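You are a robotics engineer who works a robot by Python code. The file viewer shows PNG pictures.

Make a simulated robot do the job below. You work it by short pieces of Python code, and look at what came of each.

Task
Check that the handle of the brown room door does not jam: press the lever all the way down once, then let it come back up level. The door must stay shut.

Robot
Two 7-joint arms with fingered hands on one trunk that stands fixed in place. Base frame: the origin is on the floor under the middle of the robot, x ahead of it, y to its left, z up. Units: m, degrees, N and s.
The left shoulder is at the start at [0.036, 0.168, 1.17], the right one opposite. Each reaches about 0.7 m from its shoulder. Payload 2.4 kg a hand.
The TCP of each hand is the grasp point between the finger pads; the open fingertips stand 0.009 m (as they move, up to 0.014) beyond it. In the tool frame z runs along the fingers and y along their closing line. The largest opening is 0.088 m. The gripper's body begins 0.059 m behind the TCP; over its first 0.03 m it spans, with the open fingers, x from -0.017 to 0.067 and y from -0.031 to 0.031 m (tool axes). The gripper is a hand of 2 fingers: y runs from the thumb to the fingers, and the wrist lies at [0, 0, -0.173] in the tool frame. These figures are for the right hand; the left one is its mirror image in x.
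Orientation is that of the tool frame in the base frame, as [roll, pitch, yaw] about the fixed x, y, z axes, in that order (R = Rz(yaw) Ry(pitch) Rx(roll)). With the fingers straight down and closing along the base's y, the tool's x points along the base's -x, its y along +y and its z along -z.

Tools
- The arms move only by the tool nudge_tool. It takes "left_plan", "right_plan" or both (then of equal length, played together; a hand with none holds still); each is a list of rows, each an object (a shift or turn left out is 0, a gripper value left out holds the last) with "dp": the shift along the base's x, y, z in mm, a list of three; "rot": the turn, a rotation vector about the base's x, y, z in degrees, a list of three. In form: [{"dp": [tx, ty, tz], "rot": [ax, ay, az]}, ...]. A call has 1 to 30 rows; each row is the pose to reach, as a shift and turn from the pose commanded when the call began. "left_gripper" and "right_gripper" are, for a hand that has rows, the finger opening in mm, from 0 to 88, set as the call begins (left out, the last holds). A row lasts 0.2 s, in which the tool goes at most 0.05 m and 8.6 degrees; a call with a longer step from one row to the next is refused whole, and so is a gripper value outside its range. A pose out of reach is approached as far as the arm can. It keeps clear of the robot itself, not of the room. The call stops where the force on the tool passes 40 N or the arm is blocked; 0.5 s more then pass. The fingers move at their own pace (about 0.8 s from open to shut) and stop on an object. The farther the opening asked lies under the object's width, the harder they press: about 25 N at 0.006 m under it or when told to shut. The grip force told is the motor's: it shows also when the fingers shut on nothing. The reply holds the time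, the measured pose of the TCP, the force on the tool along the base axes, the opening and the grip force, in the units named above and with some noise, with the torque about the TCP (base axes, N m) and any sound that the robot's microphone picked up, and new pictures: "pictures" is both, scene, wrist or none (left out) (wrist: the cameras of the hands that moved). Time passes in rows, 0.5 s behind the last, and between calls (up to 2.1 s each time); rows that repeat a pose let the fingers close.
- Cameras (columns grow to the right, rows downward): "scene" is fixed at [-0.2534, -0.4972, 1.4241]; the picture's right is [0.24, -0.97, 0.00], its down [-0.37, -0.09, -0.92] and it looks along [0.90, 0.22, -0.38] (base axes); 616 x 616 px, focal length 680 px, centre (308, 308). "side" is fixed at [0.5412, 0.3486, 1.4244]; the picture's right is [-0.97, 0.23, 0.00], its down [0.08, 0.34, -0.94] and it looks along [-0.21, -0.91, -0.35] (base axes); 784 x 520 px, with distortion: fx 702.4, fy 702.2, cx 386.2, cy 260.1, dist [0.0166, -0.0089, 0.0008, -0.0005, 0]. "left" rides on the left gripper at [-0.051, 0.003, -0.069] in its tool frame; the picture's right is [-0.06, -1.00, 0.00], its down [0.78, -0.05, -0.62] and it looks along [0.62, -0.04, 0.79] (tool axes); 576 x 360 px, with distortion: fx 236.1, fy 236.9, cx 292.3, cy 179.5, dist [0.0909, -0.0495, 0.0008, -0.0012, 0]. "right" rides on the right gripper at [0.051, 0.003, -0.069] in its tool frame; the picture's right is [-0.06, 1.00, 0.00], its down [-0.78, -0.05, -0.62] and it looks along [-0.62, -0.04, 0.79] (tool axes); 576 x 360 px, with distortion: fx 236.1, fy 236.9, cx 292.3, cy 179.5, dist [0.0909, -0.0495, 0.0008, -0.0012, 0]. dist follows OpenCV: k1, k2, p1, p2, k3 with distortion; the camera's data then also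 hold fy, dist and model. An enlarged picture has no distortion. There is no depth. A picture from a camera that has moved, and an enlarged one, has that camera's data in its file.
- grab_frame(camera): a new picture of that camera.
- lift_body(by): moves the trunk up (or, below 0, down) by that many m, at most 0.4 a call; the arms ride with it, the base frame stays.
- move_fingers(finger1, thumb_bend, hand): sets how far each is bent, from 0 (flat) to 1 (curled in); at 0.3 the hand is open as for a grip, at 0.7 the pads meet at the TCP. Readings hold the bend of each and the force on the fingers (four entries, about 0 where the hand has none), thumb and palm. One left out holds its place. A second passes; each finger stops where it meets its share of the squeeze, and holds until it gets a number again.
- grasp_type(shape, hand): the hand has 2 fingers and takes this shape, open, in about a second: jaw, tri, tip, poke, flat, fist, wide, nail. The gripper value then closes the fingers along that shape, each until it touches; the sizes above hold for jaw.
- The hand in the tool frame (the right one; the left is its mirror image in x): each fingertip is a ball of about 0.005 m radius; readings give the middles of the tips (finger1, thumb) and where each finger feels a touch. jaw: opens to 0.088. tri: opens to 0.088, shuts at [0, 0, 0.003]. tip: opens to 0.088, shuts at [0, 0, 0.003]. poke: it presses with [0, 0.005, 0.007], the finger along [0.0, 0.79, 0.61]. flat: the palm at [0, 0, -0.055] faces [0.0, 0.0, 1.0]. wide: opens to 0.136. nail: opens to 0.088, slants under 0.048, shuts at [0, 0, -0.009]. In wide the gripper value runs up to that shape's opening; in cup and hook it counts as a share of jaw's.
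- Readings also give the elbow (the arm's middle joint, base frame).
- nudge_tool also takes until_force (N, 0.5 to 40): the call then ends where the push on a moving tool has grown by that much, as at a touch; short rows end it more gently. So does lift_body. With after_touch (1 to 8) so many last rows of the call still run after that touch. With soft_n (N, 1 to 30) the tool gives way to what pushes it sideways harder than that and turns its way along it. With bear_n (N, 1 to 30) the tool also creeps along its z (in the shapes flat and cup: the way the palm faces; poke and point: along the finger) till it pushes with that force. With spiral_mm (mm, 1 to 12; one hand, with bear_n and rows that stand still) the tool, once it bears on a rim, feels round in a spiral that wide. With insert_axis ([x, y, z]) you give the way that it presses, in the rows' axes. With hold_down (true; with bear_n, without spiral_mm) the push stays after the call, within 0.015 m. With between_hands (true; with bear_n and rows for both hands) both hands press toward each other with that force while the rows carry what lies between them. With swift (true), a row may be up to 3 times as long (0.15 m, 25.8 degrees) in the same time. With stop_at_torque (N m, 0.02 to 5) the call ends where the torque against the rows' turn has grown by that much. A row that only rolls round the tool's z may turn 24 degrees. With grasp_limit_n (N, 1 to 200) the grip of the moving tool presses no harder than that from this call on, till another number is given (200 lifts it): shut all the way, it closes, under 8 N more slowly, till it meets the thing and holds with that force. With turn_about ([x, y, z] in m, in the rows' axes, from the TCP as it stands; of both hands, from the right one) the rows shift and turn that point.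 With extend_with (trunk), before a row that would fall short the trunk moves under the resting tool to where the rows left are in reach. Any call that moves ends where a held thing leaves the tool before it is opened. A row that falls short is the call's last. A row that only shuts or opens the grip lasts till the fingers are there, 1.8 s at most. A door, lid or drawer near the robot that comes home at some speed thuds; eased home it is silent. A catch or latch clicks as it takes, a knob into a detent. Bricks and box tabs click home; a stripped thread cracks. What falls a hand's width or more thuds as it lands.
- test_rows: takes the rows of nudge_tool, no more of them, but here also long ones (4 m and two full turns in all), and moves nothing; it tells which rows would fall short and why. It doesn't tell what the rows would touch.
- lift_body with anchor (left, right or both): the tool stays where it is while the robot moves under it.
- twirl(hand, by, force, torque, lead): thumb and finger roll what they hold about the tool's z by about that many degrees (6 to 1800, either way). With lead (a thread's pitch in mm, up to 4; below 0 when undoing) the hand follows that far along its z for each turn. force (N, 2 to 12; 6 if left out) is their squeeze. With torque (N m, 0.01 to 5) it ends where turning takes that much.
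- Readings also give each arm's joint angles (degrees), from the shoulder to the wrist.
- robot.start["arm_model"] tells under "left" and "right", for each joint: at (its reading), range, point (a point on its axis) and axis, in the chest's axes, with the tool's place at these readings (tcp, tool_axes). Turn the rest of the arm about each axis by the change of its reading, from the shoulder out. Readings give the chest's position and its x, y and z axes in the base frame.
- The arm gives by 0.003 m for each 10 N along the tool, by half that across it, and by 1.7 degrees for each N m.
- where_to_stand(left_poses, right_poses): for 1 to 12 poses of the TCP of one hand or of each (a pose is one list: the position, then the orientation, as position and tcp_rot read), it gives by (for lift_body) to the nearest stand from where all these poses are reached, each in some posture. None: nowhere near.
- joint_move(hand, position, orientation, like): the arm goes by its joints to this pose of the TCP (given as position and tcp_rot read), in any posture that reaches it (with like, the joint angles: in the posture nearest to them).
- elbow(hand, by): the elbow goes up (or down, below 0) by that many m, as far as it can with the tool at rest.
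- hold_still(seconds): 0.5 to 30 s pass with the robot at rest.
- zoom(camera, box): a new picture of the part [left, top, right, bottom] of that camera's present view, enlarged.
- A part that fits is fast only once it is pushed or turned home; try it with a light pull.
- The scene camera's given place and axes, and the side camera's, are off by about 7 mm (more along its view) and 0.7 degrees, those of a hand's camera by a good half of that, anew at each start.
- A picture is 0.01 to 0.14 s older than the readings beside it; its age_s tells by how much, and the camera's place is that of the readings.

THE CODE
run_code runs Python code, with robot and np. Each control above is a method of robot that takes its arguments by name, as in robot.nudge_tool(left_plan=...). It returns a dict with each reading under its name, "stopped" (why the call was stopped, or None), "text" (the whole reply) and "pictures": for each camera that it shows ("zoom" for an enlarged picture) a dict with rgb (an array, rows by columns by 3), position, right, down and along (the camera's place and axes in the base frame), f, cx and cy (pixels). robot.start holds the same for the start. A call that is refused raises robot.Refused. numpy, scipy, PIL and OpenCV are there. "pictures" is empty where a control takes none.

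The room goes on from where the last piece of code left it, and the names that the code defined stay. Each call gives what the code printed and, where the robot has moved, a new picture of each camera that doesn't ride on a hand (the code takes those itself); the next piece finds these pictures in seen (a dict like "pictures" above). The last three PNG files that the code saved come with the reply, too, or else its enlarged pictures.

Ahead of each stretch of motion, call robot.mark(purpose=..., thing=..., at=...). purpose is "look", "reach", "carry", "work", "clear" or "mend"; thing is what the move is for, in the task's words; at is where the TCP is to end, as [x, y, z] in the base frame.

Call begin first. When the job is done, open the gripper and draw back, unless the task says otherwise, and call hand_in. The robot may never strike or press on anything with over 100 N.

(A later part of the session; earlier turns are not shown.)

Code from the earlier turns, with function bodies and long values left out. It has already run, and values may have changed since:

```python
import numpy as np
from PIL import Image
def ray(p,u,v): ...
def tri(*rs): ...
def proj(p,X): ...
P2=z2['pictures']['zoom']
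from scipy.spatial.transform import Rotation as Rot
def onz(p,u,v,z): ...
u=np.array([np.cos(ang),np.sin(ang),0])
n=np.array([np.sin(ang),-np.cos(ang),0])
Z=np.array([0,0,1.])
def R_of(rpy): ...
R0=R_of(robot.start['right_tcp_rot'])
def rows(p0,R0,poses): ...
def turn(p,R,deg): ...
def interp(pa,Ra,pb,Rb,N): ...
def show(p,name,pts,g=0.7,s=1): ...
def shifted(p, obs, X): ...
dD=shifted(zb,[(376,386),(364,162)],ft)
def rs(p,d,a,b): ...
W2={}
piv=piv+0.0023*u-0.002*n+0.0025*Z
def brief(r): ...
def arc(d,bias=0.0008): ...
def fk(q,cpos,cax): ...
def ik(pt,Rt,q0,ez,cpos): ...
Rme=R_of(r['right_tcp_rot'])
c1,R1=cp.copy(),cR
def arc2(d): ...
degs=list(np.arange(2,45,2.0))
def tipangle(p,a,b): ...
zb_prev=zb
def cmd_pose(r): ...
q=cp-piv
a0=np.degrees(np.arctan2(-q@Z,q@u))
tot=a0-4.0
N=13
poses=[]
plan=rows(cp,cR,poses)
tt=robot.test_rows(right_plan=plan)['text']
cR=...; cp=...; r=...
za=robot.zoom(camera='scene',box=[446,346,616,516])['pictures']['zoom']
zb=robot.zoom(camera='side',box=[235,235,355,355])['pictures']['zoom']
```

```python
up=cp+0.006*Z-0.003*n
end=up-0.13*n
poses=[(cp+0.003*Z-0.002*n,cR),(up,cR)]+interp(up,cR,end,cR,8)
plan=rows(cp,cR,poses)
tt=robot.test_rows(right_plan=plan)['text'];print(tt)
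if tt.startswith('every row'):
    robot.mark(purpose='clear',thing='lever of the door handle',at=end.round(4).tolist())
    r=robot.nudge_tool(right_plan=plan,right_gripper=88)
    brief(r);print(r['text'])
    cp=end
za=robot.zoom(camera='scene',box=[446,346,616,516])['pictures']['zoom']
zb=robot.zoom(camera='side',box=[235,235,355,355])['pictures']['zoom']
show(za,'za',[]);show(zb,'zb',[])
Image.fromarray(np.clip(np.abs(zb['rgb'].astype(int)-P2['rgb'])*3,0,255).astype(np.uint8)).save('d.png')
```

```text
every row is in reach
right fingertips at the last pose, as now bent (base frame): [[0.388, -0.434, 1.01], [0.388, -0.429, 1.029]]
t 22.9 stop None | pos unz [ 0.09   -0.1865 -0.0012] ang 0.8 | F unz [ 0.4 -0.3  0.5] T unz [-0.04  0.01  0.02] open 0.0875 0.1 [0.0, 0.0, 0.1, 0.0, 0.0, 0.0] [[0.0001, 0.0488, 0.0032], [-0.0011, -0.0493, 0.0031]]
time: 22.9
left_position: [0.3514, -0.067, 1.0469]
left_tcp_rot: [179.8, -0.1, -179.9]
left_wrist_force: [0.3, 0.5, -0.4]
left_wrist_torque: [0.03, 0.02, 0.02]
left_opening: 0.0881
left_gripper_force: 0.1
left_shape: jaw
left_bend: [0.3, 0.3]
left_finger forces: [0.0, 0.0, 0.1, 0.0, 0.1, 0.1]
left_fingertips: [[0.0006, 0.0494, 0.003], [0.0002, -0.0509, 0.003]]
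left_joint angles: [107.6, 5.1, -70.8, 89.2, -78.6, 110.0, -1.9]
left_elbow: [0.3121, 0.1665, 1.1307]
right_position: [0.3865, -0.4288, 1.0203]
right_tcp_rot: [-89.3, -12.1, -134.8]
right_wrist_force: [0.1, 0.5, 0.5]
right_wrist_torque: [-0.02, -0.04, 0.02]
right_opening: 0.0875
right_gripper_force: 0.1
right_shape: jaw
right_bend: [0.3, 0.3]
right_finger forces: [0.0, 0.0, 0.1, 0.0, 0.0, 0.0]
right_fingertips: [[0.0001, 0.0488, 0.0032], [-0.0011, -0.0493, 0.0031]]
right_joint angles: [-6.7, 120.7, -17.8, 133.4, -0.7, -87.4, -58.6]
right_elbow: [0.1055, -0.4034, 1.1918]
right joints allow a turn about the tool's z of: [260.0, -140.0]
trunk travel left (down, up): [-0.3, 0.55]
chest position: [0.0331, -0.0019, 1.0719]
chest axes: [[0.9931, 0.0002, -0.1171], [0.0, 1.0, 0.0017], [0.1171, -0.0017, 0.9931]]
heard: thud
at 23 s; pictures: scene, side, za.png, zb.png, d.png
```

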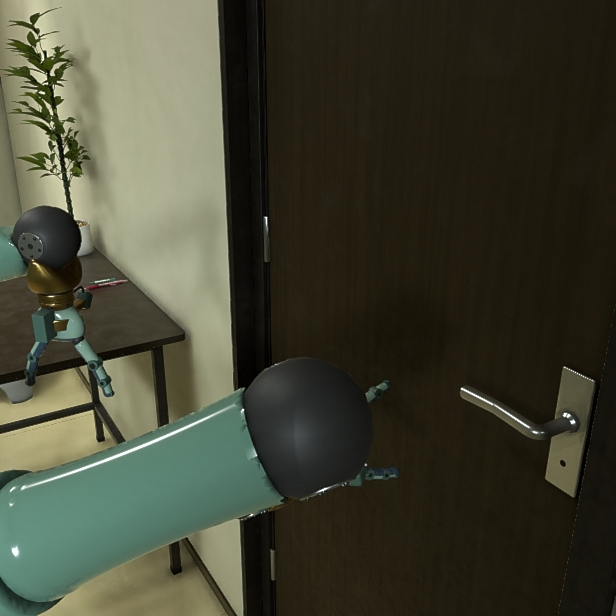

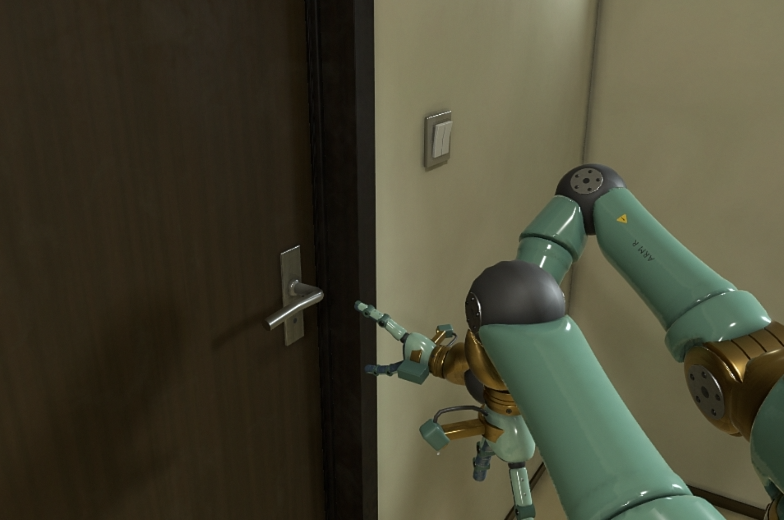

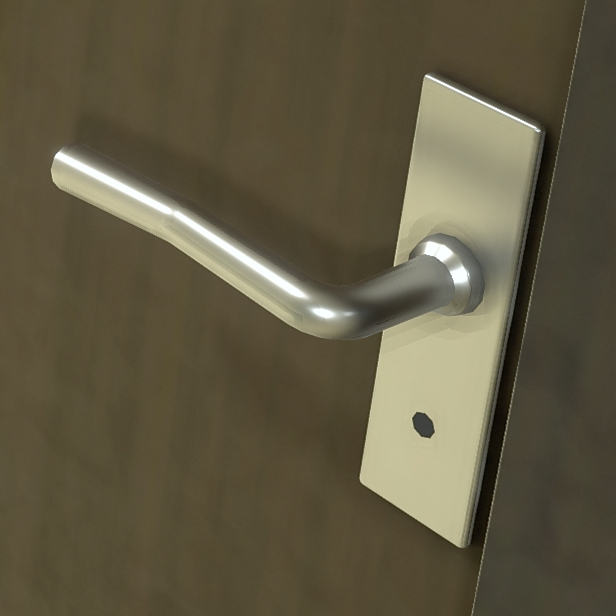

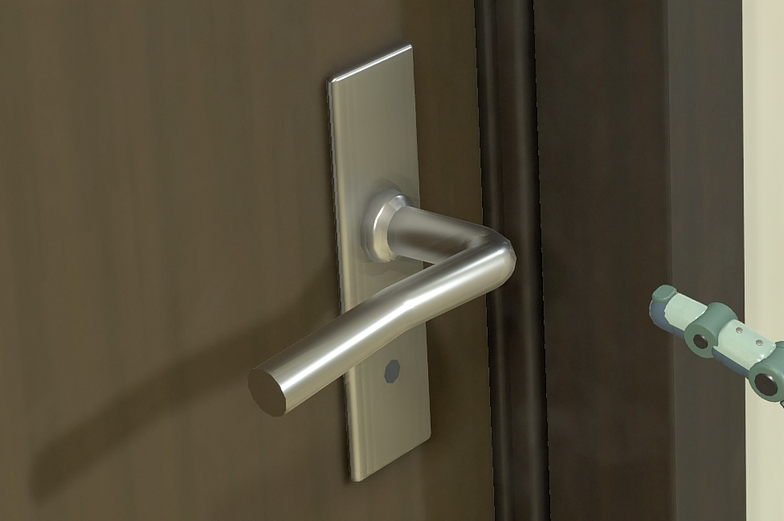

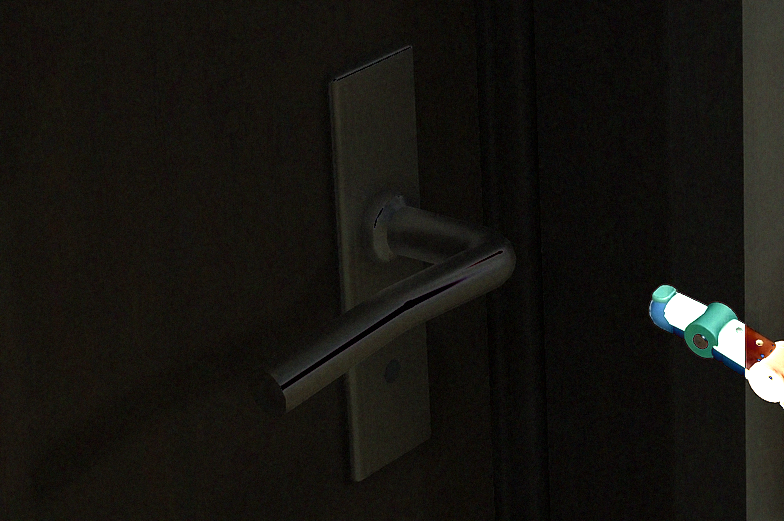

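Request:
hand_in()

```text
Handed in.
```

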